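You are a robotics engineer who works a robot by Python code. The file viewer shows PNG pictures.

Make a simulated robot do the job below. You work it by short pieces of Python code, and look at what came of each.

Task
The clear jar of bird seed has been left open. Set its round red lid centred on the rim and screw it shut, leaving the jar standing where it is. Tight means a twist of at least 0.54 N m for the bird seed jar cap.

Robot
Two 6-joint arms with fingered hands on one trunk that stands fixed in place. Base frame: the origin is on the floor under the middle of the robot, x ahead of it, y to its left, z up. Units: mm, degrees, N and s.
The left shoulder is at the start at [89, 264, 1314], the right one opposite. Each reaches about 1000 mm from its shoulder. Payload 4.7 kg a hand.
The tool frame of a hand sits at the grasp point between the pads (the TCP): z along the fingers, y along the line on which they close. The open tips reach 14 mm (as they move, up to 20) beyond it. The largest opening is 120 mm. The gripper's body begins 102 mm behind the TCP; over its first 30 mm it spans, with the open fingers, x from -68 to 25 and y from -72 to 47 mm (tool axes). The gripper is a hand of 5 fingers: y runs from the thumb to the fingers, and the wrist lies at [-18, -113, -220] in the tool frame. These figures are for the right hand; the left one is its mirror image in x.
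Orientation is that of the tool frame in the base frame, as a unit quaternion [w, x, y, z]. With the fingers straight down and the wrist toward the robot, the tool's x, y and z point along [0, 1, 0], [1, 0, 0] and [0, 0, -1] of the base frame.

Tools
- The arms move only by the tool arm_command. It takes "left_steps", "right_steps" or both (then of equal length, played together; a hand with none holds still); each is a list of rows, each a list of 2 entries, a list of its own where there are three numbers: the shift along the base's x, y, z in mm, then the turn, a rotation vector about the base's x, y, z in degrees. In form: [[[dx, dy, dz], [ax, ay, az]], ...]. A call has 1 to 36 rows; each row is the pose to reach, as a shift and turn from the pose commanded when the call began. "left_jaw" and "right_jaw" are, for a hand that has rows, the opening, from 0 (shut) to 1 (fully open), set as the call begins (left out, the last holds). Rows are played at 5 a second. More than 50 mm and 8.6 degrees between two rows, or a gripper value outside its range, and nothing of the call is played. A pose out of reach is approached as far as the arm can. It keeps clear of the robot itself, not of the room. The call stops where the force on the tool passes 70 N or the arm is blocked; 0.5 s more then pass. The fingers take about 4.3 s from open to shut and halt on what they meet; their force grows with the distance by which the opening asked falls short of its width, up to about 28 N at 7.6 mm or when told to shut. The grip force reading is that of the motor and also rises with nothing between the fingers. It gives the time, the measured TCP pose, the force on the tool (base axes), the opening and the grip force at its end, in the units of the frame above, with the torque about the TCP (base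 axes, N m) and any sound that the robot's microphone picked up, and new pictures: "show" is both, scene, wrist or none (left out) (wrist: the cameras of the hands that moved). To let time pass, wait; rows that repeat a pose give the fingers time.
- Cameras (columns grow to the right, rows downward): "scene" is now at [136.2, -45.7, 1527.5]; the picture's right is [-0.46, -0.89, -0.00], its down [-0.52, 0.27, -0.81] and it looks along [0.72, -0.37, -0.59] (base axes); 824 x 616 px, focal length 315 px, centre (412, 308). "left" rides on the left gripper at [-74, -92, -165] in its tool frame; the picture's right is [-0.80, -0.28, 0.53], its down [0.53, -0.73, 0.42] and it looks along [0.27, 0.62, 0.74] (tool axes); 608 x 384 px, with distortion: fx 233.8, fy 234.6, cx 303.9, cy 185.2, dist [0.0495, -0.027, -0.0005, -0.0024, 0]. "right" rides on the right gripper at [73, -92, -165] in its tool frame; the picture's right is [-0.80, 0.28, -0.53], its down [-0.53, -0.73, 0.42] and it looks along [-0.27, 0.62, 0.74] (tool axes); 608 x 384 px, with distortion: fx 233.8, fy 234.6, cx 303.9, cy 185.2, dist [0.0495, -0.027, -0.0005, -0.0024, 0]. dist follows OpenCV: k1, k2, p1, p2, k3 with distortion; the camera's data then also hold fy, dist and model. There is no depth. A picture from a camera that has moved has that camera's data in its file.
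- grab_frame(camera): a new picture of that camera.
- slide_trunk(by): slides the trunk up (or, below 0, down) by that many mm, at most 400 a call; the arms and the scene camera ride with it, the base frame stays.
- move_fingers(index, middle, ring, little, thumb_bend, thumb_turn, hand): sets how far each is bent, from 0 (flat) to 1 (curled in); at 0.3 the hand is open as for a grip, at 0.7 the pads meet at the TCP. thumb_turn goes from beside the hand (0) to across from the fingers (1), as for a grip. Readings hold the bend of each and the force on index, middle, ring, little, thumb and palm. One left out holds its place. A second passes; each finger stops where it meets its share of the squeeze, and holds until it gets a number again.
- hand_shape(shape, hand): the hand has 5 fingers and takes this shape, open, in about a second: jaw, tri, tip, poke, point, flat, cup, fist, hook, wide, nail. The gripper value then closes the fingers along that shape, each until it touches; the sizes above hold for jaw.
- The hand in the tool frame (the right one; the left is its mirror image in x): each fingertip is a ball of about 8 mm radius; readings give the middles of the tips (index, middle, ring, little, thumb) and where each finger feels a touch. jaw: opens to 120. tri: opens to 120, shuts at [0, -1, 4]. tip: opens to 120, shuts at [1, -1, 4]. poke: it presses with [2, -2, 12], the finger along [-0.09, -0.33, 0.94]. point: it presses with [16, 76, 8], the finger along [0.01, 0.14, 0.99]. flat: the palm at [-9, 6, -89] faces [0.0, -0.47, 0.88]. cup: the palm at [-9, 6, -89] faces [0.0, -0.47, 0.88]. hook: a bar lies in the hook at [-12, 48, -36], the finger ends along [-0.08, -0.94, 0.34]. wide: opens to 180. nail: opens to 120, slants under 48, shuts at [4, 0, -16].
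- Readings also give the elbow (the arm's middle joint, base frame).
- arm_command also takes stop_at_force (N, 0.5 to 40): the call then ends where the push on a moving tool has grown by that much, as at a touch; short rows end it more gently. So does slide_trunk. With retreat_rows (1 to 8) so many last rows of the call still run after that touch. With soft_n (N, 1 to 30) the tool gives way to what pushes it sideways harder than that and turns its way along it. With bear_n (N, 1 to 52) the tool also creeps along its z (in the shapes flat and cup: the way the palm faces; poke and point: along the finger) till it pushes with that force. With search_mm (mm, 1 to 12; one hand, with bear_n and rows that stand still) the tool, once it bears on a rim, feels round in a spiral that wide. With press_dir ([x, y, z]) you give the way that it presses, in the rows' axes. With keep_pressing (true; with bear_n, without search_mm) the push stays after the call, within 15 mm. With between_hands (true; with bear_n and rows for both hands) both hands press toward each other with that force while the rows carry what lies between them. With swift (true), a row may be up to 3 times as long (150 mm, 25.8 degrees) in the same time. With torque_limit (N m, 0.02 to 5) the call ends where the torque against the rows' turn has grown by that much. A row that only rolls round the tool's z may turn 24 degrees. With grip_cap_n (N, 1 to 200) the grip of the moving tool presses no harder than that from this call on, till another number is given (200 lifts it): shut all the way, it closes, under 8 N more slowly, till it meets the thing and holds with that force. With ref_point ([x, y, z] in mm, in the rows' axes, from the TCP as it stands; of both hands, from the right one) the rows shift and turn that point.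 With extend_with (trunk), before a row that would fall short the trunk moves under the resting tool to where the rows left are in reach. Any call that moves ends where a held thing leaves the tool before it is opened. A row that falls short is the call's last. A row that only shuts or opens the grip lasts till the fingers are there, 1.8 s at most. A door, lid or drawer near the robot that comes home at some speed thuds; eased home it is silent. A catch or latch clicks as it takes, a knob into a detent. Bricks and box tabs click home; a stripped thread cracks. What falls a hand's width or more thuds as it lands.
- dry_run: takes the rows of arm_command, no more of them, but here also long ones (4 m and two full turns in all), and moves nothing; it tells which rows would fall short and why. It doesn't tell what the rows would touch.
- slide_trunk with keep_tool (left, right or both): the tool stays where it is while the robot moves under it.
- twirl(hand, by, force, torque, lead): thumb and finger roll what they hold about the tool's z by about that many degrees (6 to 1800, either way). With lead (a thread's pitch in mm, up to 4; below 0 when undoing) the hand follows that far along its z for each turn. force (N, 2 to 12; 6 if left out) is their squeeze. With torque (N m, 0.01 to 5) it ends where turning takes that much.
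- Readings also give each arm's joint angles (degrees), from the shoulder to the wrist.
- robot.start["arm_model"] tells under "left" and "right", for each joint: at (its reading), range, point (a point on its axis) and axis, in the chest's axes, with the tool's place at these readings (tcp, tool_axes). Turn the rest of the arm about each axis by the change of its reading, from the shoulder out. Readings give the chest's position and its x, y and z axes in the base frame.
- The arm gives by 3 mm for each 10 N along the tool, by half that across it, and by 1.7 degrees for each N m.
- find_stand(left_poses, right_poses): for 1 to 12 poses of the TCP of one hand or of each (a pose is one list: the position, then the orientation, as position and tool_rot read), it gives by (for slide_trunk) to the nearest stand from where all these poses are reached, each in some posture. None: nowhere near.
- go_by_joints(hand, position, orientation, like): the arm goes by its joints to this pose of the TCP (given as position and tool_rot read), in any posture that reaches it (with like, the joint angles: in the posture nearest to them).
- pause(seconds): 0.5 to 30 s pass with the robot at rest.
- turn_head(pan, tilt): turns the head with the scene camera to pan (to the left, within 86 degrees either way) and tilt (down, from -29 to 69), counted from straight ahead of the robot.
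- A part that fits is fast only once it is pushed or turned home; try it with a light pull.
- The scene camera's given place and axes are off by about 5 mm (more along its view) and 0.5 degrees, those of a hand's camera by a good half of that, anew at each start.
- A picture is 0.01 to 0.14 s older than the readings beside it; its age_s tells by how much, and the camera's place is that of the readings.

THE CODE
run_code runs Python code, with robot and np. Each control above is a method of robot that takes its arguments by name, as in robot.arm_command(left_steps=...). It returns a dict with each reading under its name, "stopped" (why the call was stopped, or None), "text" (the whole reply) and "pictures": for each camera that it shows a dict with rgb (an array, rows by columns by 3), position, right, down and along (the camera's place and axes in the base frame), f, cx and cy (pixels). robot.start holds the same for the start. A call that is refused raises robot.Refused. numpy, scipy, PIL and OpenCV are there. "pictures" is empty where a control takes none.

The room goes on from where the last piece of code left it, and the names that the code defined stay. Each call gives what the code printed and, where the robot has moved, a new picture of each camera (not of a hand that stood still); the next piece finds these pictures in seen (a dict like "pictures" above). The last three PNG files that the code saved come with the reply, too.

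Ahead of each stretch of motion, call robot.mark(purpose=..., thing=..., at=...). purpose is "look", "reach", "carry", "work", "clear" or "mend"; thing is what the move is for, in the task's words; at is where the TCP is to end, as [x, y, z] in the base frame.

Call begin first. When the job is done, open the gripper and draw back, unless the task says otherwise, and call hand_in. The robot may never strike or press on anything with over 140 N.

Request:
begin()

```text
The code runs in /workdir/runs/start0.
time: 0.0
left_position: [709.2, 0.6, 1146.8]
left_tool_rot: [0.0, 0.707, 0.707, 0.001]
left_ft_force: [-0.7, -0.5, -0.8]
left_wrist_torque: [0.02, 0.0, -0.01]
left_width: 119.4
left_grasp_force: 0.1
left_shape: jaw
left_bend: [0.3, 0.3, 0.3, 0.3, 0.3, 0.97]
left_finger forces: [0.0, 0.0, 0.0, 0.0, 0.0, 0.1]
left_fingertips: [[-6.8, 67.6, 4.6], [13.5, 68.3, 4.9], [32.4, 68.3, -1.0], [50.6, 66.8, -22.2], [-0.3, -68.5, 2.7]]
left_joint angles: [59.8, -12.9, 0.0, 95.4, -16.1, -115.7, 14.3]
left_elbow: [425.7, 106.7, 1100.1]
right_position: [502.8, -490.8, 1167.6]
right_tool_rot: [-0.002, 0.707, 0.707, 0.0]
right_ft_force: [-0.3, 0.5, 1.4]
right_wrist_torque: [-0.01, 0.02, 0.0]
right_width: 119.5
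right_grasp_force: 0.0
right_shape: jaw
right_bend: [0.3, 0.3, 0.3, 0.3, 0.3, 0.97]
right_finger forces: [0.0, 0.1, 0.0, 0.1, 0.0, 0.0]
right_fingertips: [[7.0, 68.3, 4.2], [-12.7, 68.4, 5.8], [-33.0, 69.1, 0.2], [-51.2, 66.1, -21.4], [0.1, -69.6, 2.5]]
right_joint angles: [6.0, 102.8, 0.0, 127.4, 77.9, -58.9, 46.0]
right_elbow: [109.5, -682.6, 1399.7]
trunk travel left (down, up): [-780.0, 160.0]
chest position: [4.2, -3.1, 1302.1]
chest axes: [[1.0, 0.0004, -0.0037], [-0.0004, 1.0, 0.0026], [0.0037, -0.0026, 1.0]]
head pan, tilt: [-27.4, 35.6]
at 0 s; pictures: scene, right, left
```

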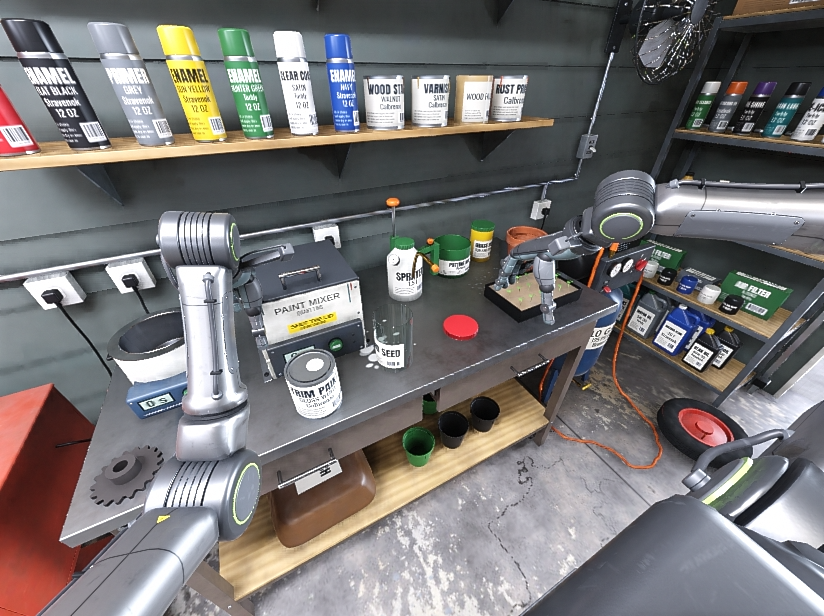

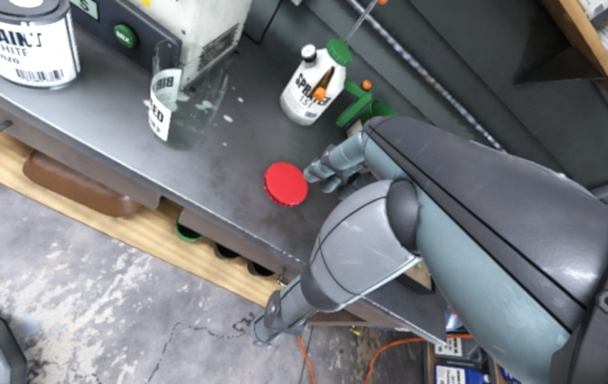

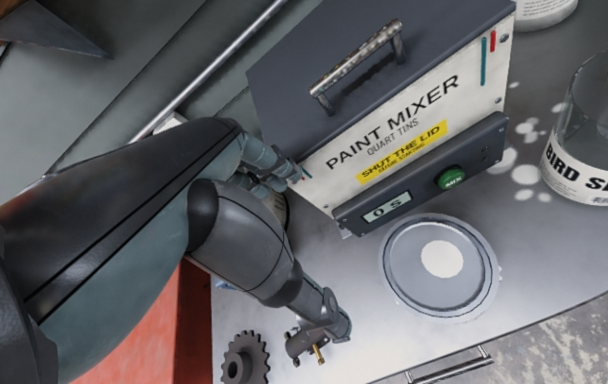

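```python
from PIL import Image
import cv2, json
S=robot.start
print(S.keys())
P=S['pictures']
for k,p in P.items():
    print(k,{a:b for a,b in p.items() if a!='rgb'})
print(json.dumps(S['arm_model']))
def crop(p,box,name,s=6):
    im=Image.fromarray(np.asarray(p['rgb']).astype(np.uint8)).crop(box)
    im=im.resize((im.width*s,im.height*s),Image.BICUBIC); im.save(name)
crop(P['scene'],(340,270,500,390),'a.png',7)
crop(P['right'],(120,20,330,220),'b.png',5)
crop(P['left'],(488,30,608,230),'c.png',5)
```

```text
dict_keys(['stopped', 'text', 'time', 'left_position', 'left_tool_rot', 'left_ft_force', 'left_wrist_torque', 'left_width', 'left_grasp_force', 'left_shape', 'left_bend', 'left_finger forces', 'left_fingertips', 'left_joint angles', 'left_elbow', 'right_position', 'right_tool_rot', 'right_ft_force', 'right_wrist_torque', 'right_width', 'right_grasp_force', 'right_shape', 'right_bend', 'right_finger forces', 'right_fingertips', 'right_joint angles', 'right_elbow', 'trunk travel left (down, up)', 'chest position', 'chest axes', 'head pan, tilt', 'pictures', 'arm_model'])
scene {'position': array([ 136.2,  -45.7, 1527.5]), 'right': array([-4.605e-01, -8.876e-01, -6.000e-04]), 'down': array([-0.5203,  0.2705, -0.81  ]), 'along': array([ 0.7192, -0.3727, -0.5864]), 'f': 315.1, 'cx': 412.0, 'cy': 308.0, 'age_s': 0.028}
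right {'position': array([ 410. , -417.8, 1333.8]), 'right': array([ 0.2802, -0.8043,  0.524 ]), 'down': array([-0.7327, -0.5319, -0.4247]), 'along': array([ 0.6203, -0.2649, -0.7383]), 'f': 233.8, 'cx': 303.9, 'cy': 185.2, 'fy': 234.6, 'dist': array([ 0.0495, -0.027 , -0.0005, -0.0024,  0.    ]), 'model': 'radial', 'age_s': 0.021}
left {'position': array([ 617.8,  -73.2, 1313. ]), 'right': array([-0.2788, -0.8029, -0.5269]), 'down': array([-0.7324,  0.5327, -0.4241]), 'along': array([ 0.6212,  0.2677, -0.7366]), 'f': 233.8, 'cx': 303.9, 'cy': 185.2, 'fy': 234.6, 'dist': array([ 0.0495, -0.027 , -0.0005, -0.0024,  0.    ]), 'model': 'radial', 'age_s': 0.036}
{"left": {"at": [59.78, -12.9, 0.0, 95.38, -16.1, -115.71, 14.33], "range": [[-66.0, 170.0], [-23.0, 147.0], [0.0, 0.0], [2.0, 144.0], [-164.0, 164.0], [-115.0, 115.0], [-172.0, 172.0]], "point": [[65.1, 194.7, 0.1], [84.4, 267.0, 10.5], [180.4, 222.0, -61.2], [420.7, 108.6, -201.9], [491.0, 73.7, -126.0], [585.8, 25.1, 68.5], [619.4, 24.9, 24.8]], "axis": [[0.0011, -0.9561, -0.293], [0.5002, -0.2532, 0.8281], [0.0, 0.0, 0.0], [-0.4332, -0.9012, -0.0139], [-0.4277, 0.2191, -0.877], [-0.1961, -0.9696, -0.1466], [-0.6095, 0.0035, 0.7928]], "slides": [false, false, false, false, false, false, false], "tcp": [701.4, 6.3, -150.7], "tool_axes": [[-0.0001, 1.0, -0.0044], [1.0, 0.0001, 0.0097], [0.0097, -0.0044, -0.9999]]}, "right": {"at": [6.03, 102.77, 0.0, 127.37, 77.9, -58.88, 46.05], "range": [[-66.0, 170.0], [-23.0, 147.0], [0.0, 0.0], [2.0, 144.0], [-164.0, 164.0], [-115.0, 115.0], [-172.0, 172.0]], "point": [[65.1, -187.8, 1.1], [67.5, -263.4, 1.4], [68.4, -388.2, 30.1], [102.7, -678.4, 100.5], [204.4, -638.6, 102.7], [378.6, -501.9, 90.9], [412.0, -502.1, 47.1]], "axis": [[-0.0011, -0.9546, 0.298], [-0.9941, -0.0313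, -0.1041], [0.0, 0.0, 0.0], [-0.1084, 0.222, 0.969], [0.7856, 0.6164, -0.0533], [0.5729, -0.6922, 0.439], [0.6061, -0.0028, -0.7954]], "slides": [false, false, false, false, false, false, false], "tcp": [493.2, -484.8, -128.9], "tool_axes": [[-0.0004, 1.0, -0.0038], [1.0, 0.0004, 0.0054], [0.0054, -0.0038, -1.0]]}}
at 0 s; pictures: a.png, b.png, c.png
```

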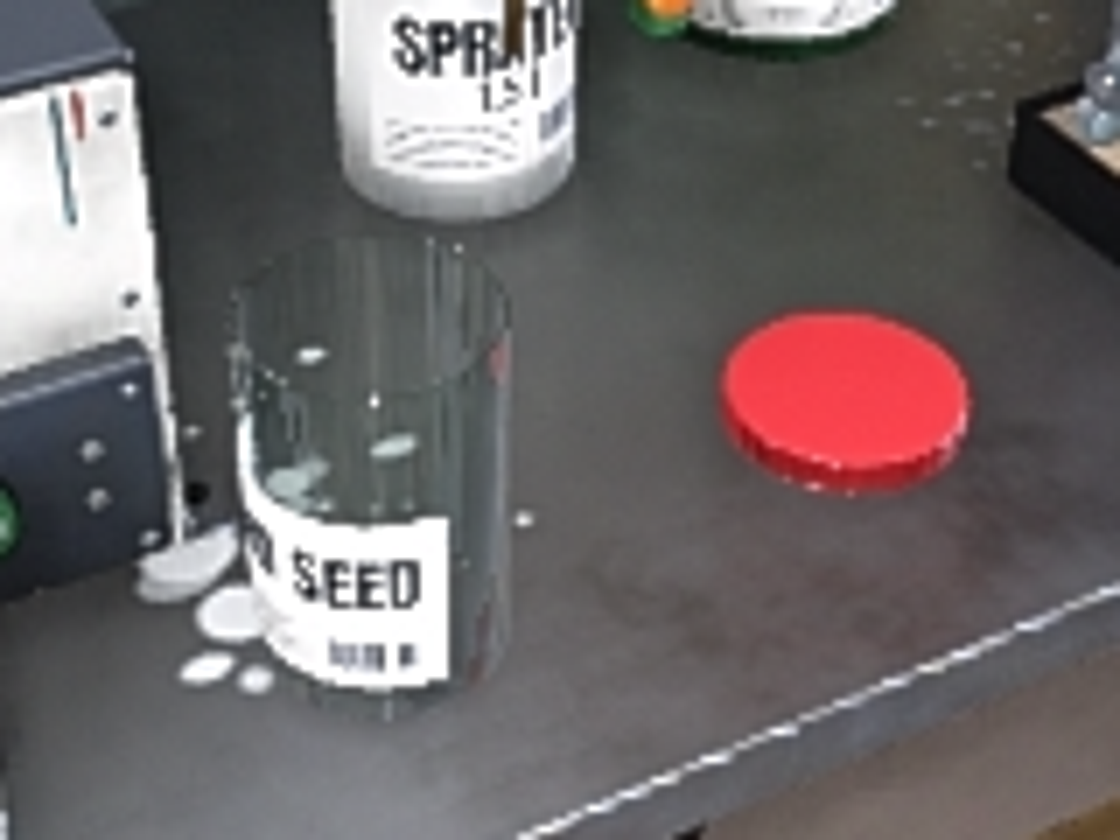

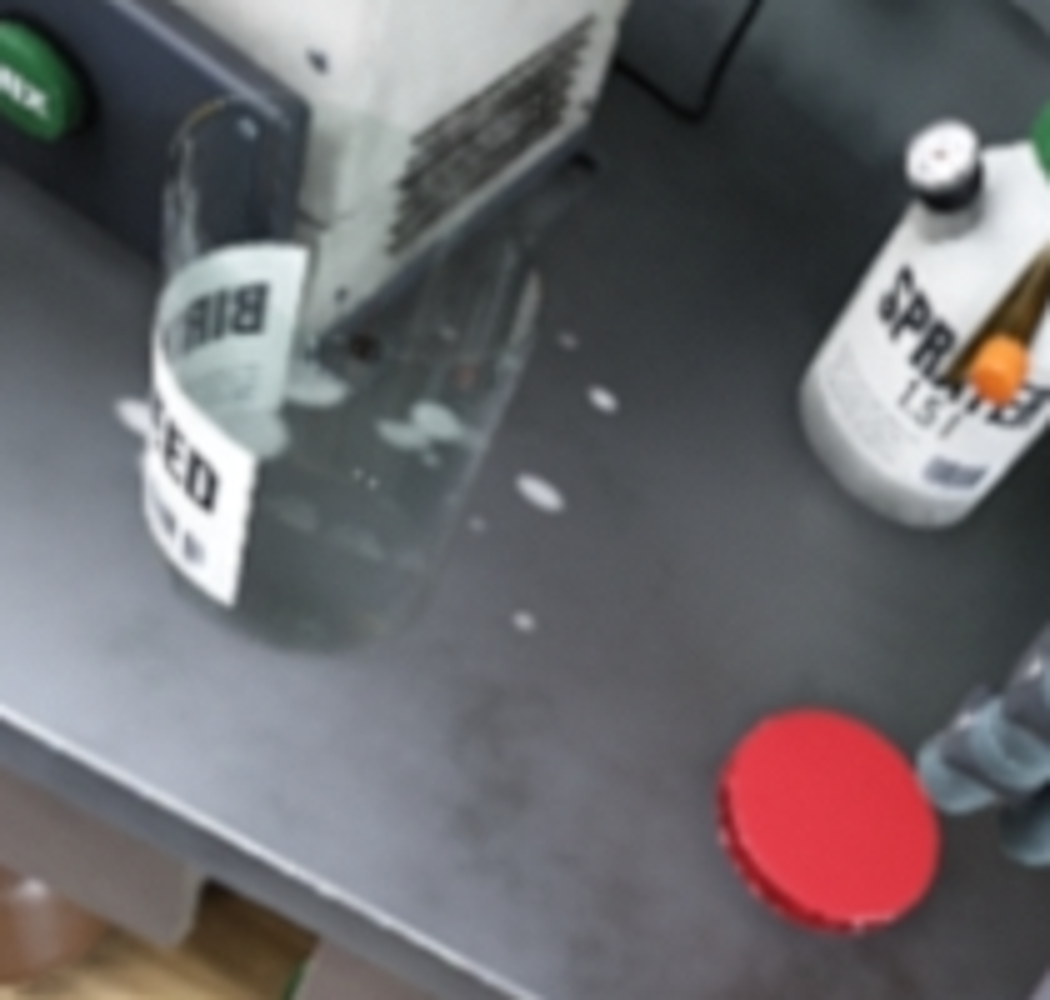

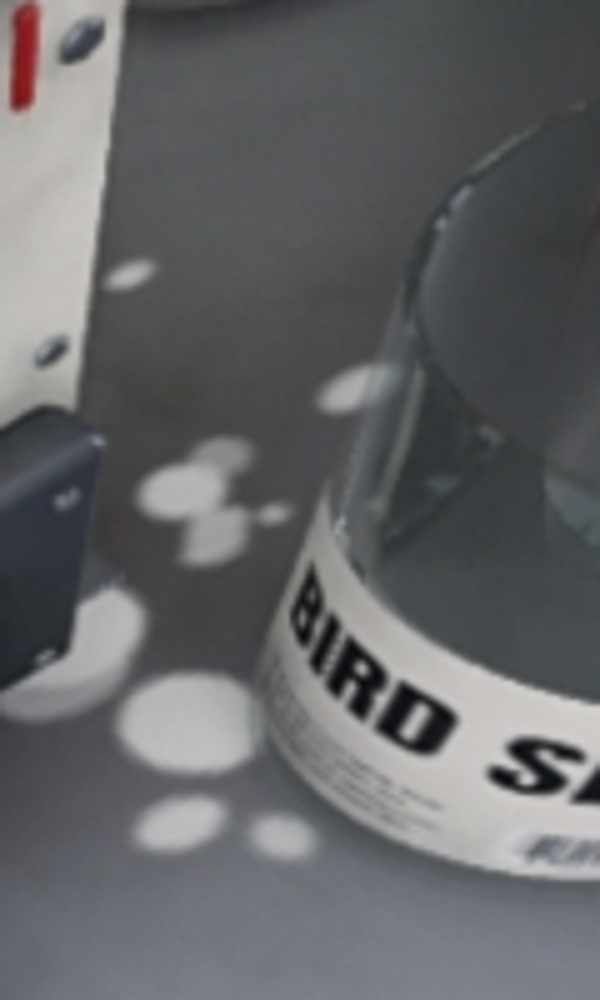

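```python
from scipy.optimize import least_squares
from scipy.spatial.transform import Rotation as Rot
def Rm(p): return np.array([p['right'],p['down'],p['along']],float)
def K(p): return np.array([[p['f'],0,p['cx']],[0,p.get('fy',p['f']),p['cy']],[0,0,1.]])
def D(p): return np.array(p.get('dist',np.zeros(5)),float)
def proj(p,X):
    X=np.atleast_2d(np.array(X,float)); c=(X-p['position'])@Rm(p).T
    return cv2.projectPoints(c.reshape(-1,1,3),np.zeros(3),np.zeros(3),K(p),D(p))[0].reshape(-1,2)
def ray(p,uv):
    n=cv2.undistortPointsIter(np.array(uv,float).reshape(-1,1,2),K(p),D(p),None,None,(3,100,1e-9)).reshape(-1,2)
    d=np.c_[n,np.ones(len(n))]@Rm(p); d/=np.linalg.norm(d,axis=1)[:,None]
    return d if len(d)>1 else d[0]
def onz(p,uv,z):
    d=np.atleast_2d(ray(p,uv)); o=np.array(p['position']); X=o+d*((z-o[2])/d[:,2])[:,None]
    return X if len(X)>1 else X[0]
def tri(obs):
    A=np.zeros((3,3));b=np.zeros(3)
    for p,uv in obs:
        d=ray(p,uv);M=np.eye(3)-np.outer(d,d);A+=M;b+=M@p['position']
    X=np.linalg.solve(A,b)
    return X.round(1),[ (proj(p,X)[0]-uv).round(1) for p,uv in obs]
def avg(cam,n=6):
    fs=[robot.grab_frame(camera=cam) for i in range(n)]
    ps=[f['pictures'][cam] for f in fs]
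    q=dict(ps[-1]); q['rgb']=np.mean([np.asarray(p['rgb'],float) for p in ps],0); return q
A0={c:avg(c) for c in ['scene','right','left']}
s,r,l=A0['scene'],A0['right'],A0['left']
def sa(x,y): return np.array([340+x/7-.5,270+y/7-.5])
def rb(x,y): return np.array([120+x/5-.5,20+y/5-.5])
def lc(x,y): return np.array([488+x/5-.5,30+y/5-.5])
print('lid',tri([(s,sa(845,388)),(r,rb(833,815))]))
print('spot',tri([(s,sa(393,446)),(r,rb(540,492)),(l,lc(358,388))]))
print('spot',tri([(s,sa(312,354)),(r,rb(602,399)),(l,lc(130,273))]))
print('spot',tri([(s,sa(524,518)),(r,rb(524,621))]))
print('spot',tri([(s,sa(207,668)),(l,lc(180,823))]))
print('spot',tri([(s,sa(256,678)),(l,lc(283,837))]))
print('screw',tri([(s,sa(130,298)),(r,rb(319,61)),(l,lc(51,350))]))
print('label corner',tri([(s,sa(448,518)),(r,rb(254,457))]))
print('label corner',tri([(s,sa(447,677)),(r,rb(234,605))]))
def crop(p,box,name,s=6,gain=1,off=0):
    im=Image.fromarray(np.clip((np.asarray(p['rgb'],float)-off)*gain,0,255).astype(np.uint8)).crop(box)
    im=im.resize((im.width*s,im.height*s),Image.BICUBIC); im.save(name); return im
crop(s,(360,290,430,380),'a.png',12,2.2,30)
crop(r,(140,25,245,160),'b.png',8,2.2,30)
crop(l,(508,30,608,220),'c.png',6,2.2,30)
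```

```text
lid (array([ 737.4, -524.2,  917.2]), [array([0., 0.]), array([ 0. , -0.1])])
spot (array([ 810.6, -339.4,  905.8]), [array([ 0.1, -1.2]), array([0.3, 0.4]), array([-0.9,  2.6])])
spot (array([ 885.8, -333.5,  907. ]), [array([ 0.1, -1.2]), array([0.3, 0.3]), array([-0.6,  2.7])])
spot (array([ 743.4, -367.2,  903.3]), [array([-0.3, -0.4]), array([-0.2,  0.6])])
spot (array([ 730.1, -223.2,  896.3]), [array([ 0.8, -0.6]), array([-1.7,  1.3])])
spot (array([ 714.5, -237.3,  898.2]), [array([ 0.7, -0.6]), array([-1.6,  1.3])])
screw (array([ 791.4, -226. , 1038.7]), [array([-0.1, -1.7]), array([0.4, 1. ]), array([-0.5,  3.7])])
label corner (array([ 658.5, -291.2, 1005.6]), [array([-0.6, -1. ]), array([-0.6,  1.8])])
label corner (array([ 662. , -290.9,  922.4]), [array([-0.6, -0.8]), array([-0.4,  1.3])])
at 0 s; pictures: a.png, b.png, c.png
```

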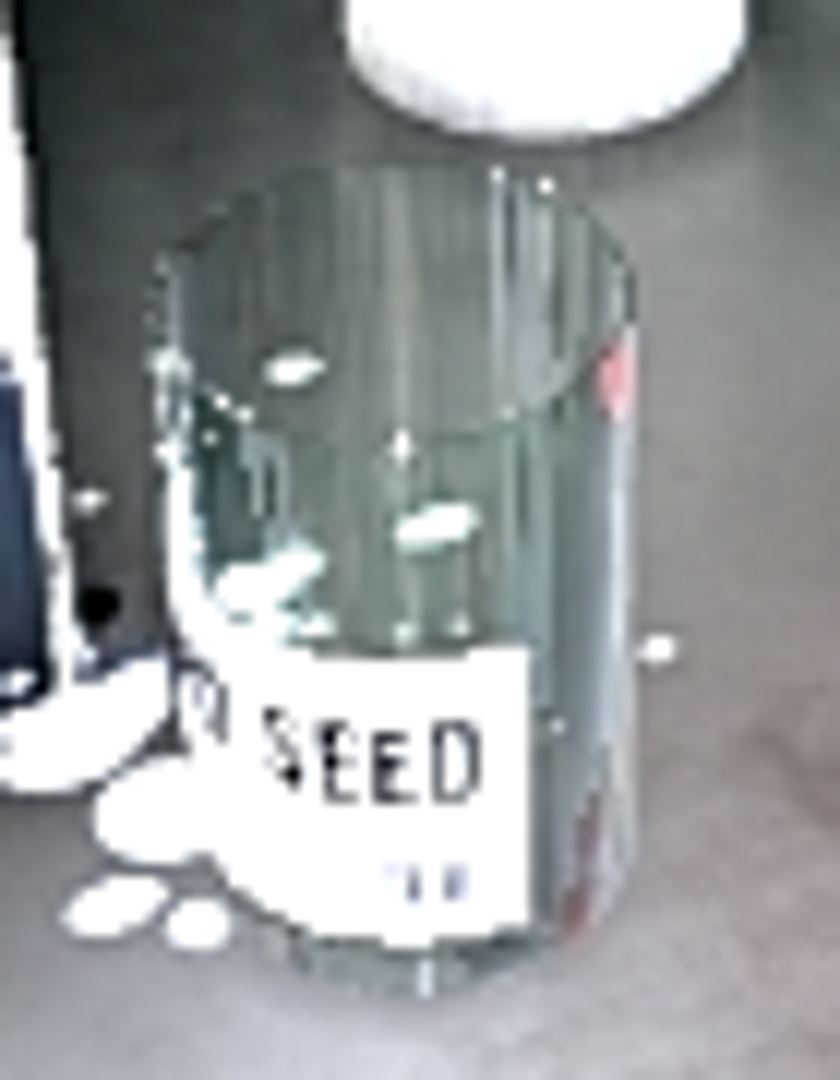

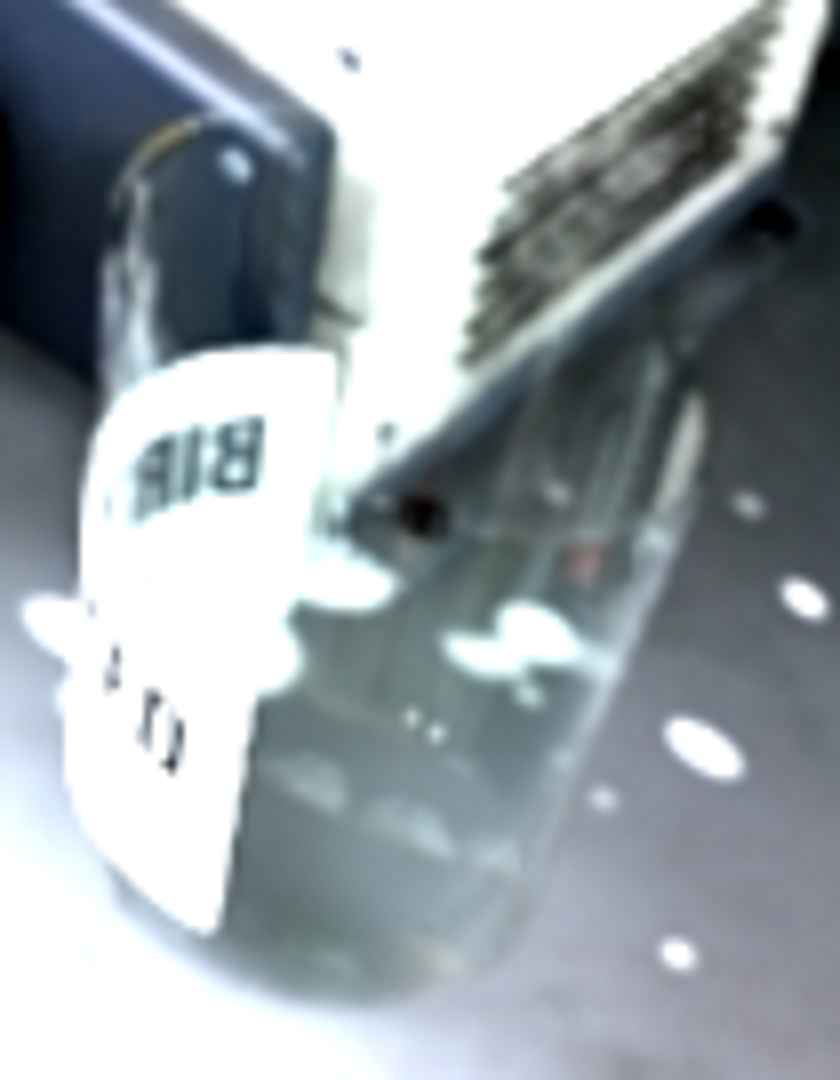

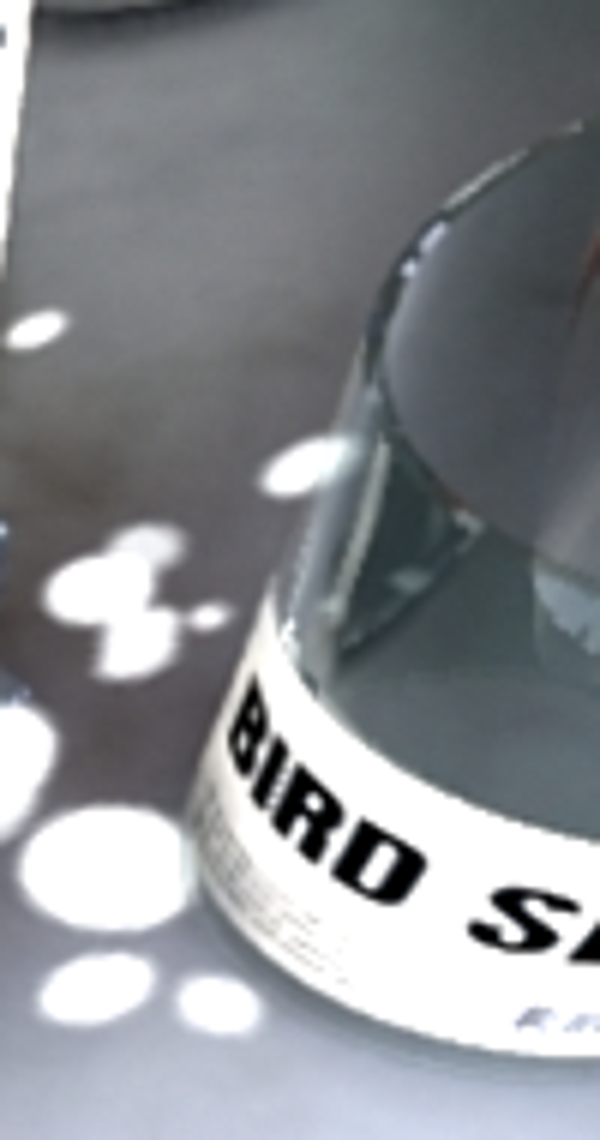

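```python
def sa2(x,y): return np.array([360+x/12-.5,290+y/12-.5])
def rb2(x,y): return np.array([140+x/8-.5,25+y/8-.5])
def lc2(x,y): return np.array([508+x/6-.5,30+y/6-.5])
rim=[(s,[sa2(*a) for a in [(165,260),(220,208),(300,172),(400,160),(498,172),(547,186),(615,240),(636,290),(590,370),(510,414),(400,436),(245,414),(220,400),(160,330)]]),
(r,[rb2(*a) for a in [(120,195),(150,150),(200,120),(700,400),(690,490),(640,530),(560,538),(480,530)]]),
(l,[lc2(*a) for a in [(580,123),(500,165),(440,210),(400,260),(372,330),(390,430),(450,505),(530,555),(590,585)]])]
def fitcirc(obs,x0,z=None):
    def f(x):
        out=[]
        for p,uv in obs:
            X=np.atleast_2d(onz(p,uv,x[2] if z is None else z)); out+=list(np.linalg.norm(X[:,:2]-x[:2],axis=1)-x[3])
        return np.array(out)
    o=least_squares(f,x0,loss='soft_l1'); return o.x.round(1),o.fun.round(1)
print(fitcirc(rim,[700,-280,1070,50]))
def redmask(p):
    a=np.asarray(p['rgb'],float); return (a[...,0]-np.maximum(a[...,1],a[...,2]))
def contour(p,box,thr,key=None):
    m=(redmask(p) if key is None else key)[box[1]:box[3],box[0]:box[2]].astype(np.float32)
    m=cv2.resize(m,None,fx=8,fy=8,interpolation=cv2.INTER_LINEAR)
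    c=max(cv2.findContours((m>thr).astype(np.uint8),cv2.RETR_EXTERNAL,cv2.CHAIN_APPROX_NONE)[0],key=len)[:,0,:]
    return (c+.5)/8-.5+box[:2]
cs=contour(s,(435,305,490,350),60)[::12]; cr=contour(r,(255,155,315,215),65)[::12]
th=np.linspace(0,2*np.pi,120,endpoint=False)
def circ(c,R): return np.c_[c[0]+R*np.cos(th),c[1]+R*np.sin(th),np.full_like(th,c[2])]
def sil_res(p,pts,X):
    h=cv2.convexHull(proj(p,X).astype(np.float32))
    return [cv2.pointPolygonTest(h,(float(a),float(b)),True) for a,b in pts]
def f(x):
    X=np.r_[circ(x[:3],x[3]),circ([x[0],x[1],x[2]-x[4]],x[3])]
    return np.array(sil_res(s,cs,X)+sil_res(r,cr,X))
o=least_squares(f,[737,-524,917,52,14],diff_step=1e-3);print(o.x,np.std(o.fun))
# neighbours
print('can top',tri([(s,(314.5,365.5)),(l,(441,259))]))
print('mix button',tri([(s,(336,346)),(l,(452,178)),(r,(124,35))]))
print('panel corner',tri([(s,sa(130,388)),(l,lc(68,497)),(r,rb(247,127))]))
print('panel lower',tri([(s,sa(152,538)),(l,lc(47,657))]))
for uv in [sa(520,838),sa(1115,590),(250,458),(620,306),(62,540)]: print('edge',onz(s,uv,902).round())
print('tray',[onz(s,uv,902).round() for uv in [(484,294),(520,322),(580,297)]])
print('sprayer',onz(s,(406,301),902).round())
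crop(s,(220,190,640,470),'a.png',3)
```

```text
(array([ 708.8, -287.3, 1063. ,   48.5]), array([-0.6, -2.2, -2.7, -3.7, -3.1, -1.4, -0.1,  1.7,  1.1,  0.5,  0.4,
        1. ,  0.6, -0.4, -0.1,  1.3,  3.1,  1.9,  0.9, -0.4, -3.5, -4.9,
        8.7,  7.4,  6.3,  4.5,  2. , -1.6, -3.8, -5.7, -6.1]))
[ 742.84568447 -527.45358284  914.80800072   54.13505807   14.4141956 ] 0.27929649510982385
can top (array([ 678. ,  -80.8, 1008.8]), [array([ 0.3, -0.1]), array([-0.7,  0.3])])
mix button (array([ 761.7, -148.8,  979.2]), [array([-0.3, -2.7]), array([-0.7,  4.1]), array([1. , 2.6])])
panel corner (array([ 771.7, -216.4, 1013.1]), [array([-0.1, -1.7]), array([-0.8,  3.2]), array([0.4, 1.2])])
panel lower (array([ 778.2, -221.2,  926.8]), [array([ 0.8, -0.7]), array([-1.7,  1.7])])
edge [ 594. -288.  902.]
edge [ 595. -559.  902.]
edge [592.  91. 902.]
edge [  586. -1078.   902.]
edge [585. 384. 902.]
tray [array([ 860., -713.,  902.]), array([ 677., -714.,  902.]), array([  687., -1004.,   902.])]
sprayer [ 950. -444.  902.]
at 0 s; pictures: a.png
```

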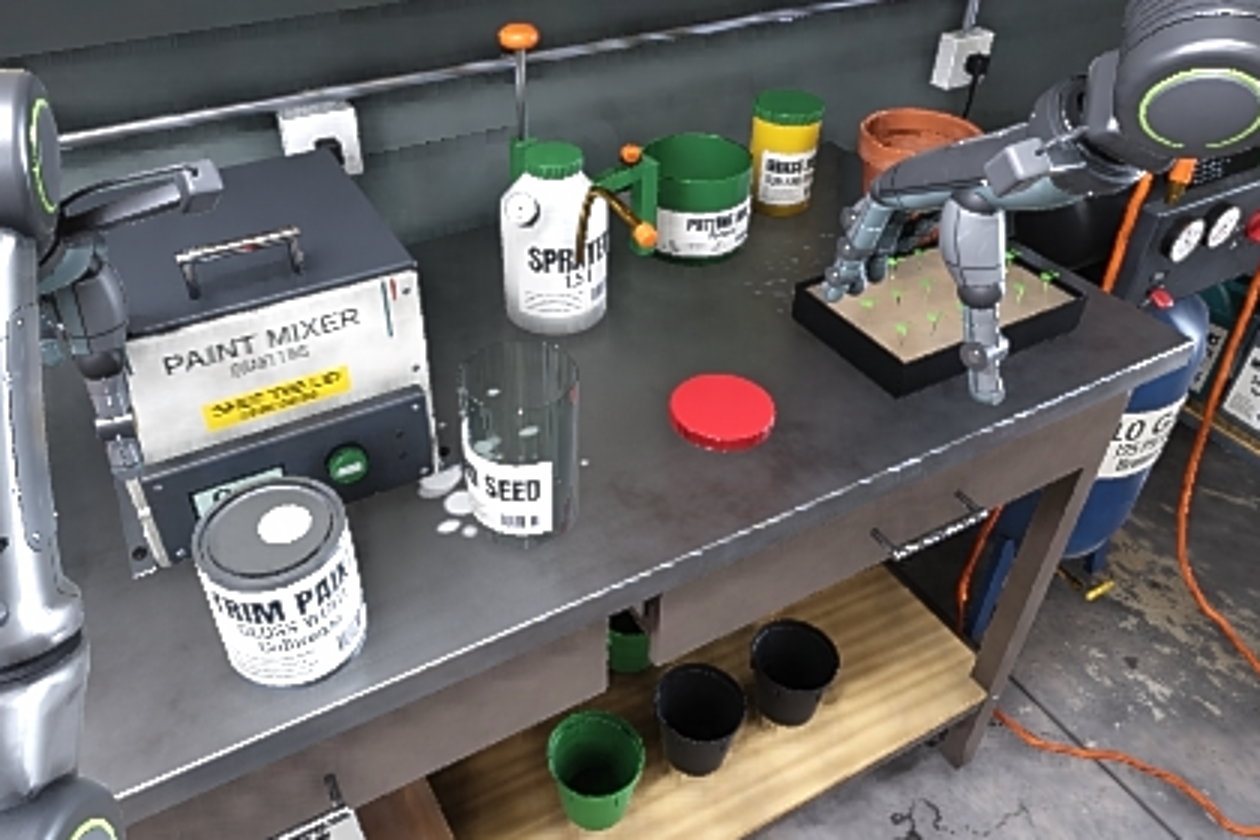

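```python
crop(s,(250,230,430,430),'a.png',6)
crop(r,(0,0,260,170),'b.png',5)
crop(l,(290,0,608,330),'c.png',4)
```

```text
at 0 s; pictures: a.png, b.png, c.png
```

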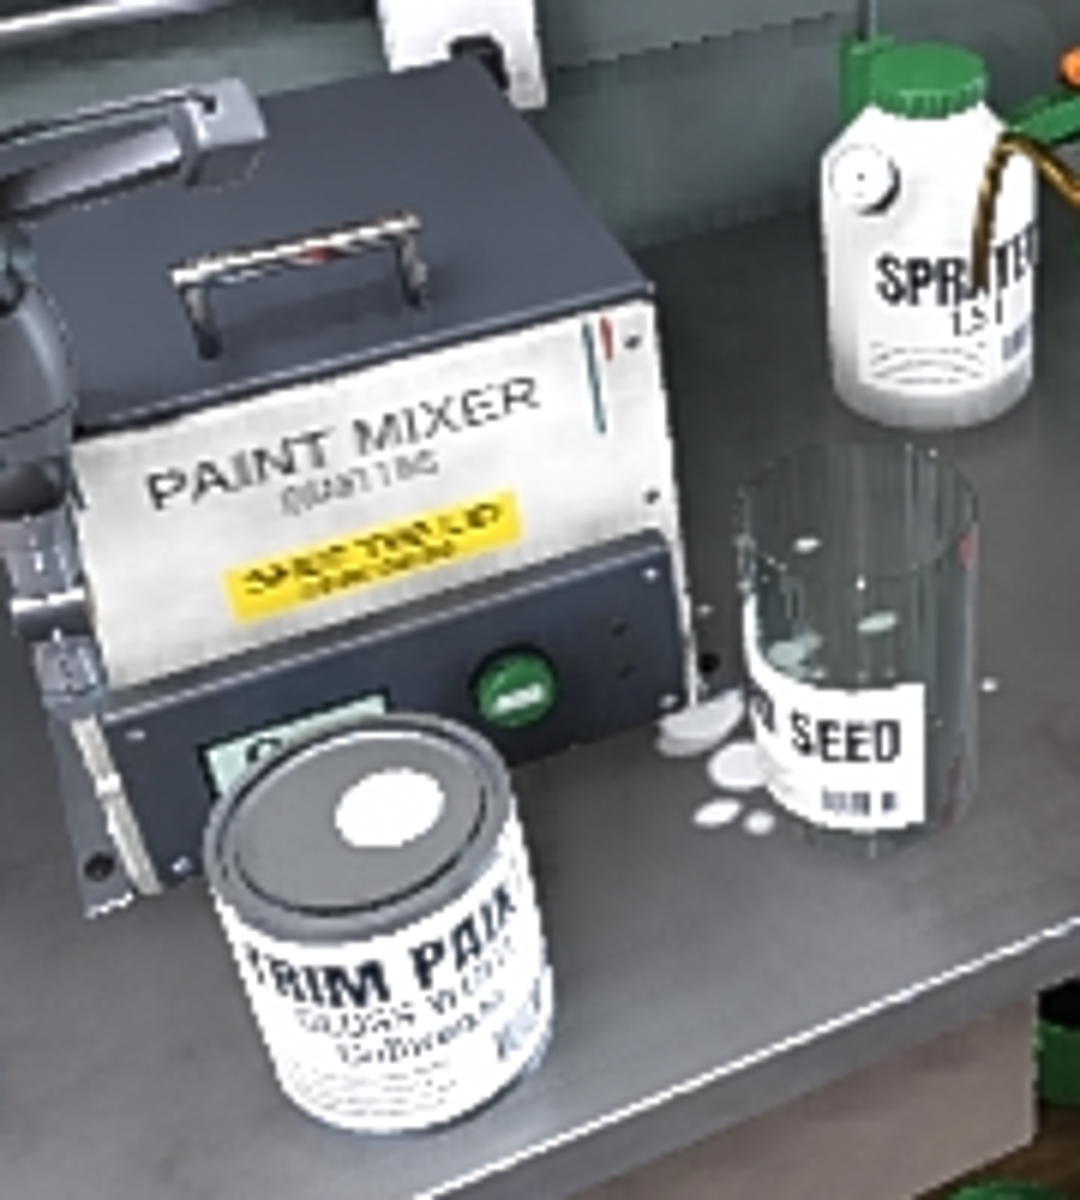

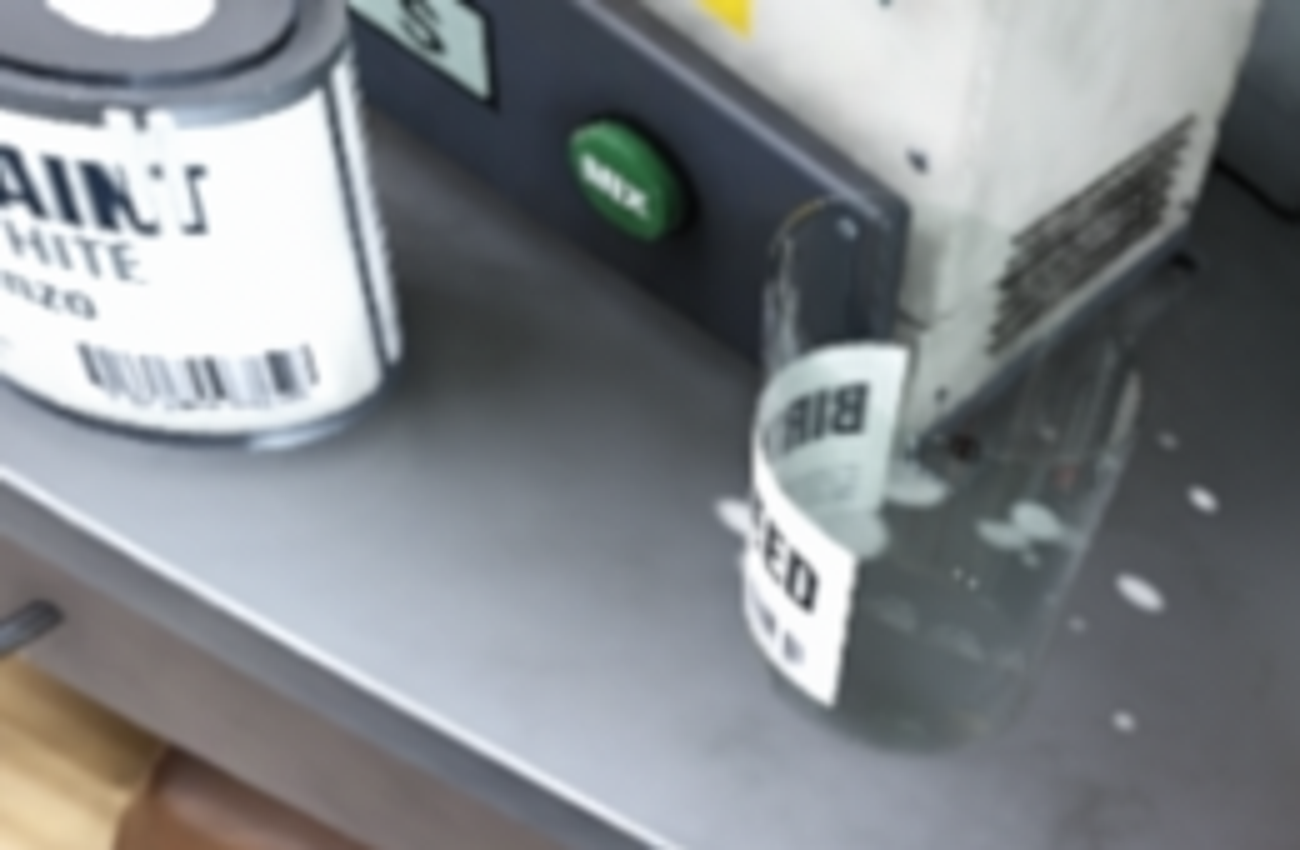

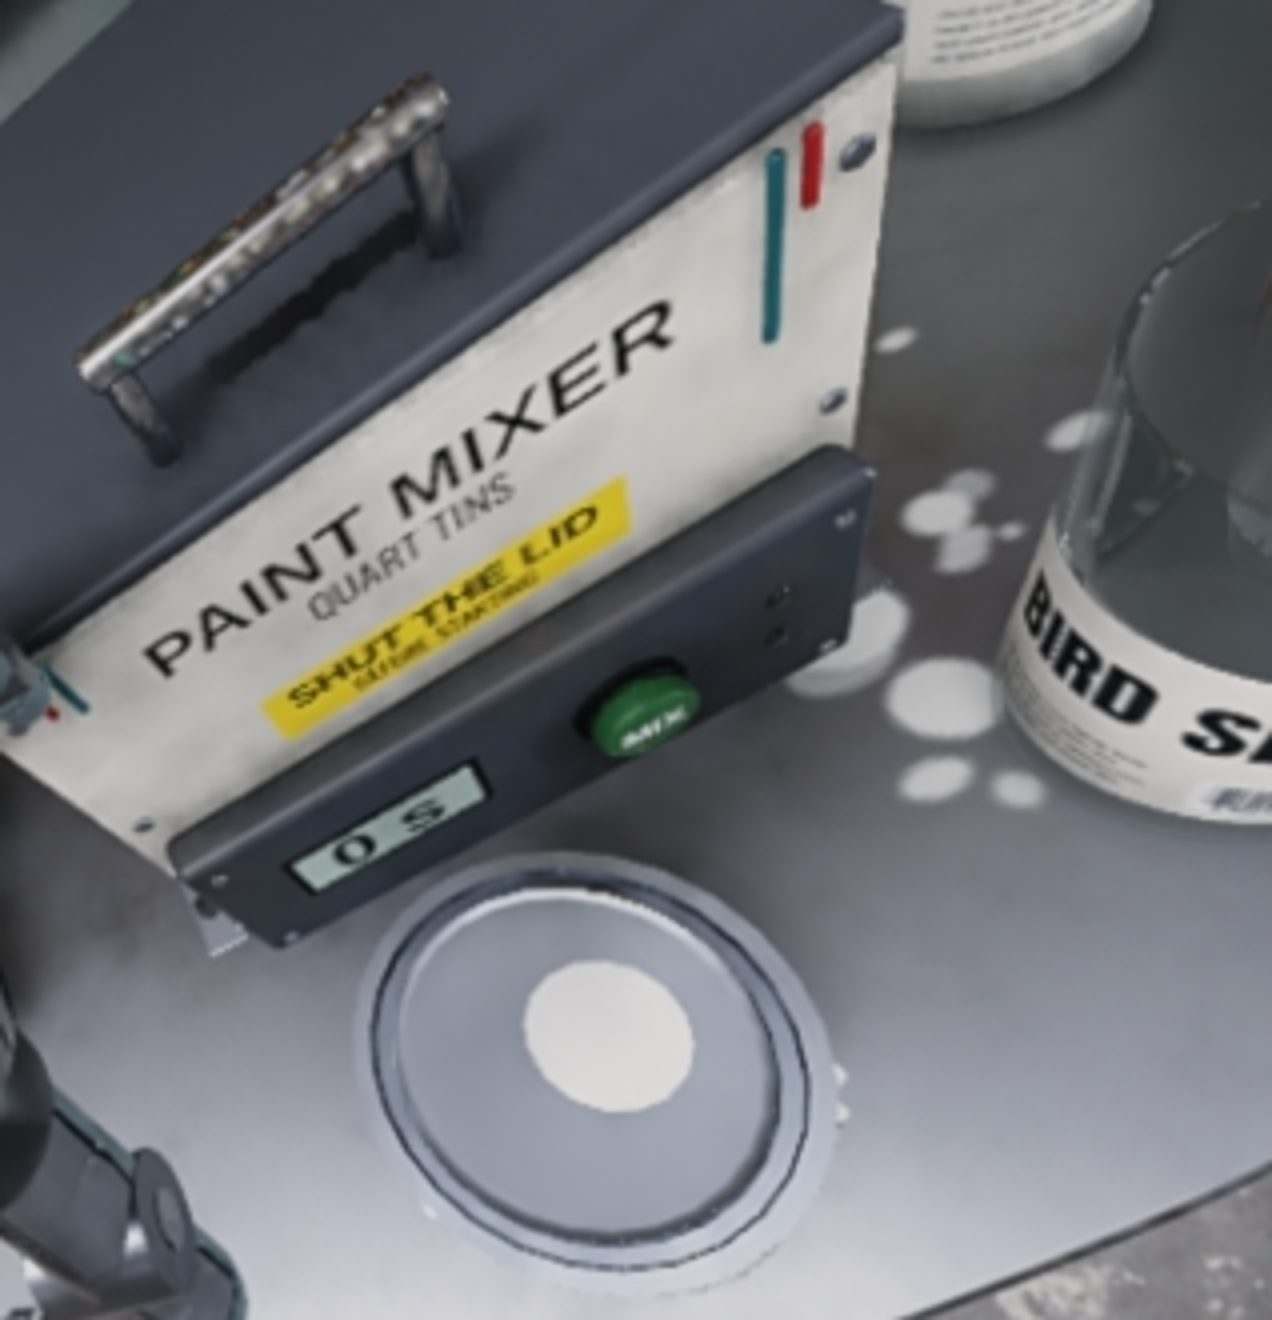

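```python
def s3(x,y): return np.array([250+x/6-.5,230+y/6-.5])
def r3(x,y): return np.array([x/5-.5,y/5-.5])
def l3(x,y): return np.array([290+x/4-.5,y/4-.5])
s['cam']='scene';r['cam']='right';l['cam']='left'
F={ # name: (on bench?, obs)
'sp1':(1,[(s,s3(877,623)),(r,r3(1141,592))]),
'sp2':(1,[(s,s3(807,544)),(r,r3(1203,499)),(l,l3(897,339))]),
'sp3':(1,[(s,s3(989,684)),(r,r3(1124,721))]),
'sp4':(1,[(s,s3(717,813)),(l,l3(937,779))]),
'sp5':(1,[(s,s3(759,822)),(l,l3(1019,790))]),
'sp6':(1,[(r,r3(1031,559)),(l,l3(1010,531))]),
'sp7':(1,[(r,r3(1035,518)),(l,l3(938,513))]),
'screw':(0,[(s,s3(651,496)),(r,r3(918,160)),(l,l3(833,401))]),
'screwtop':(0,[(s,s3(633,342)),(l,l3(857,153))]),
'pscrew':(0,[(s,s3(650,574)),(r,r3(847,227)),(l,l3(846,520))]),
'pscrew2':(0,[(s,s3(668,702)),(l,l3(828,646))]),
'pscrew3':(0,[(s,s3(136,735)),(l,l3(220,881))]),
'pscrew4':(0,[(s,s3(181,865)),(l,l3(291,937))]),
'mix':(0,[(s,s3(518,697)),(r,r3(615,187)),(l,l3(655,727))]),
'y1':(0,[(s,s3(521,535)),(r,r3(751,38)),(l,l3(632,531))]),
'y2':(0,[(s,s3(515,489)),(l,l3(626,474))]),
'y3':(0,[(s,s3(224,572)),(l,l3(261,706))]),
'y4':(0,[(s,s3(239,623)),(l,l3(286,742))]),
'can':(0,[(s,s3(390,807)),(l,l3(609,1036))]),
'disp':(0,[(r,r3(492,100)),(l,l3(486,796))]),
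'disp2':(0,[(s,s3(384,697)),(r,r3(483,17)),(l,l3(470,765))]),
'lab1':(0,[(s,s3(924,684)),(r,r3(856,556))]),
'lab2':(0,[(s,s3(923,820)),(r,r3(835,707))]),
'lab3':(0,[(r,r3(908,349)),(l,l3(1056,506))]),
'bolt':(0,[(s,s3(708,662)),(r,r3(963,447))]),
'lid':(0,[(s,sa(845,388)),(r,rb(833,815))]),
'gauge':(0,[(s,s3(861,178)),(r,rb(940,155))]),
'corner':(0,[(s,s3(655,290)),(l,l3(903,12))]),
}
CI={'scene':0,'right':1,'left':2}
def adj(p,E):
    e=E[CI[p['cam']]]; R=Rm(p); u,_,vt=np.linalg.svd(R); R=u@vt
    q=dict(p); q['position']=np.array(p['position'])+e[:3]@R
    R2=Rot.from_rotvec(np.radians(e[3:])).as_matrix()@R
    q['right'],q['down'],q['along']=R2; return q
SIG=np.array([[3,3,5,.35,.35,.35],[2,2,3,.22,.22,.22],[2,2,3,.22,.22,.22]])
def BA(F,zb=None):
    names=list(F); X0=np.array([tri(F[n][1])[0] for n in names])
    def f(x):
        E=x[:18].reshape(3,6); z=x[18]; X=x[19:].reshape(-1,3); out=list((E/SIG).ravel()); cache={}
        if zb is not None: out.append((z-zb)/.7)
        for n,Xi in zip(names,X):
            for p,uv in F[n][1]:
                if id(p) not in cache: cache[id(p)]=adj(p,E)
                out+=list((proj(cache[id(p)],Xi)[0]-uv)/.35)
            if F[n][0]: out.append((Xi[2]-z)/.3)
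        return np.array(out)
    o=least_squares(f,np.r_[np.zeros(18),902,X0.ravel()],loss='soft_l1',f_scale=2)
    C=np.linalg.inv(o.jac.T@o.jac); sd=np.sqrt(np.diag(C))
    print('rms',o.fun.std(),'bench',o.x[18],sd[18]); print(o.x[:18].reshape(3,6).round(2))
    return o.x[:18].reshape(3,6),dict(zip(names,o.x[19:].reshape(-1,3))),dict(zip(names,sd[19:].reshape(-1,3)))
E,XS,SD=BA(F)
for n in XS: print(n,XS[n].round(1),SD[n].round(1))
print(fitcirc([(adj(p,E),u) for p,u in rim],[700,-280,1070,50]))
s_,r_,l_=adj(s,E),adj(r,E),adj(l,E)
def f(x):
    X=np.r_[circ(x[:3],x[3]),circ([x[0],x[1],x[2]-x[4]],x[3])]
    return np.array(sil_res(s_,cs,X)+sil_res(r_,cr,X))
o=least_squares(f,[737,-524,917,52,14],diff_step=1e-3);print(o.x,np.std(o.fun))
```

```text
rms 0.5109932102486388 bench 908.8059231705464 4.457989003197856
[[-1.39 -4.6  -3.1  -0.09 -0.16 -0.31]
 [-0.28  0.31  0.95 -0.13 -0.18  0.11]
 [ 0.94  0.86  0.5   0.15  0.06 -0.03]]
sp1 [ 810.2 -340.1  908.8] [3.8 2.2 4.5]
sp2 [ 885.8 -334.1  908.8] [4.3 2.3 4.5]
sp3 [ 742.4 -368.4  908.8] [3.3 2.3 4.5]
sp4 [ 725.3 -220.1  908.8] [3.1 1.9 4.5]
sp5 [ 710.9 -234.2  908.8] [3.  1.9 4.5]
sp6 [ 789.8 -297.8  908.7] [3.5 2.1 4.5]
sp7 [ 809.7 -288.5  908.9] [3.7 2.1 4.5]
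screw [ 791.1 -226.2 1041. ] [3.3 1.8 3.3]
screwtop [ 793.5 -227.8 1117.9] [3.6 2.2 3.3]
pscrew [ 771.4 -216.6 1015.1] [3.2 1.8 3.5]
pscrew2 [ 772.3 -217.5  939.3] [3.5 2.1 4.7]
pscrew3 [ 772.1   -3.4 1014. ] [3.5 2.5 4.2]
pscrew4 [772.7  -3.  939.4] [3.6 2.6 4.8]
mix [ 758.1 -149.3  982.1] [3.1 1.9 3.8]
y1 [ 791.6 -168.7 1038.5] [3.3 1.9 3.4]
y2 [ 791.9 -169.3 1064. ] [3.6 2.  3.8]
y3 [ 790.9  -51.4 1064.9] [3.8 2.2 4. ]
y4 [ 791.6  -50.4 1038.4] [3.8 2.3 4.2]
can [ 673.2  -81.5 1026.4] [2.6 2.  3.6]
disp [772.3 -95.8 967.5] [3.3 2.1 4.1]
disp2 [771.6 -95.8 996.6] [3.3 2.1 3.9]
lab1 [ 659.5 -292.9 1009.9] [2.7 1.9 3.6]
lab2 [ 662.9 -292.9  926. ] [2.8 2.  4.3]
lab3 [ 747.2 -254.1 1008.2] [3.  1.8 3.5]
bolt [ 814.2 -250.8  916.1] [4.1 2.1 4.7]
lid [ 732.7 -522.8  926.4] [4.7 3.5 6. ]
gauge [ 955.4 -405.7 1078.2] [5.8 2.5 3.8]
corner [ 801.8 -242.9 1136.5] [3.6 2.3 3.1]
(array([ 711.5, -289. , 1066.5,   48.6]), array([-0. , -0.8, -0.6, -1.3, -1. ,  0.5,  1. ,  2.1,  0.5, -0.8, -1.3,
       -0.6, -0.9, -0.9,  0.8,  0.3,  0.3, -2.1, -0. ,  0.9, -0.3, -0.3,
        0.2,  0.3,  0.7,  0.6,  0.5,  0.2,  0.4,  0.1,  0.5]))
[ 737.6467186  -525.90199557  924.69177535   53.08931064   14.66802141] 0.296411482835316
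at 0 s; pictures: none, as the robot has not moved
```

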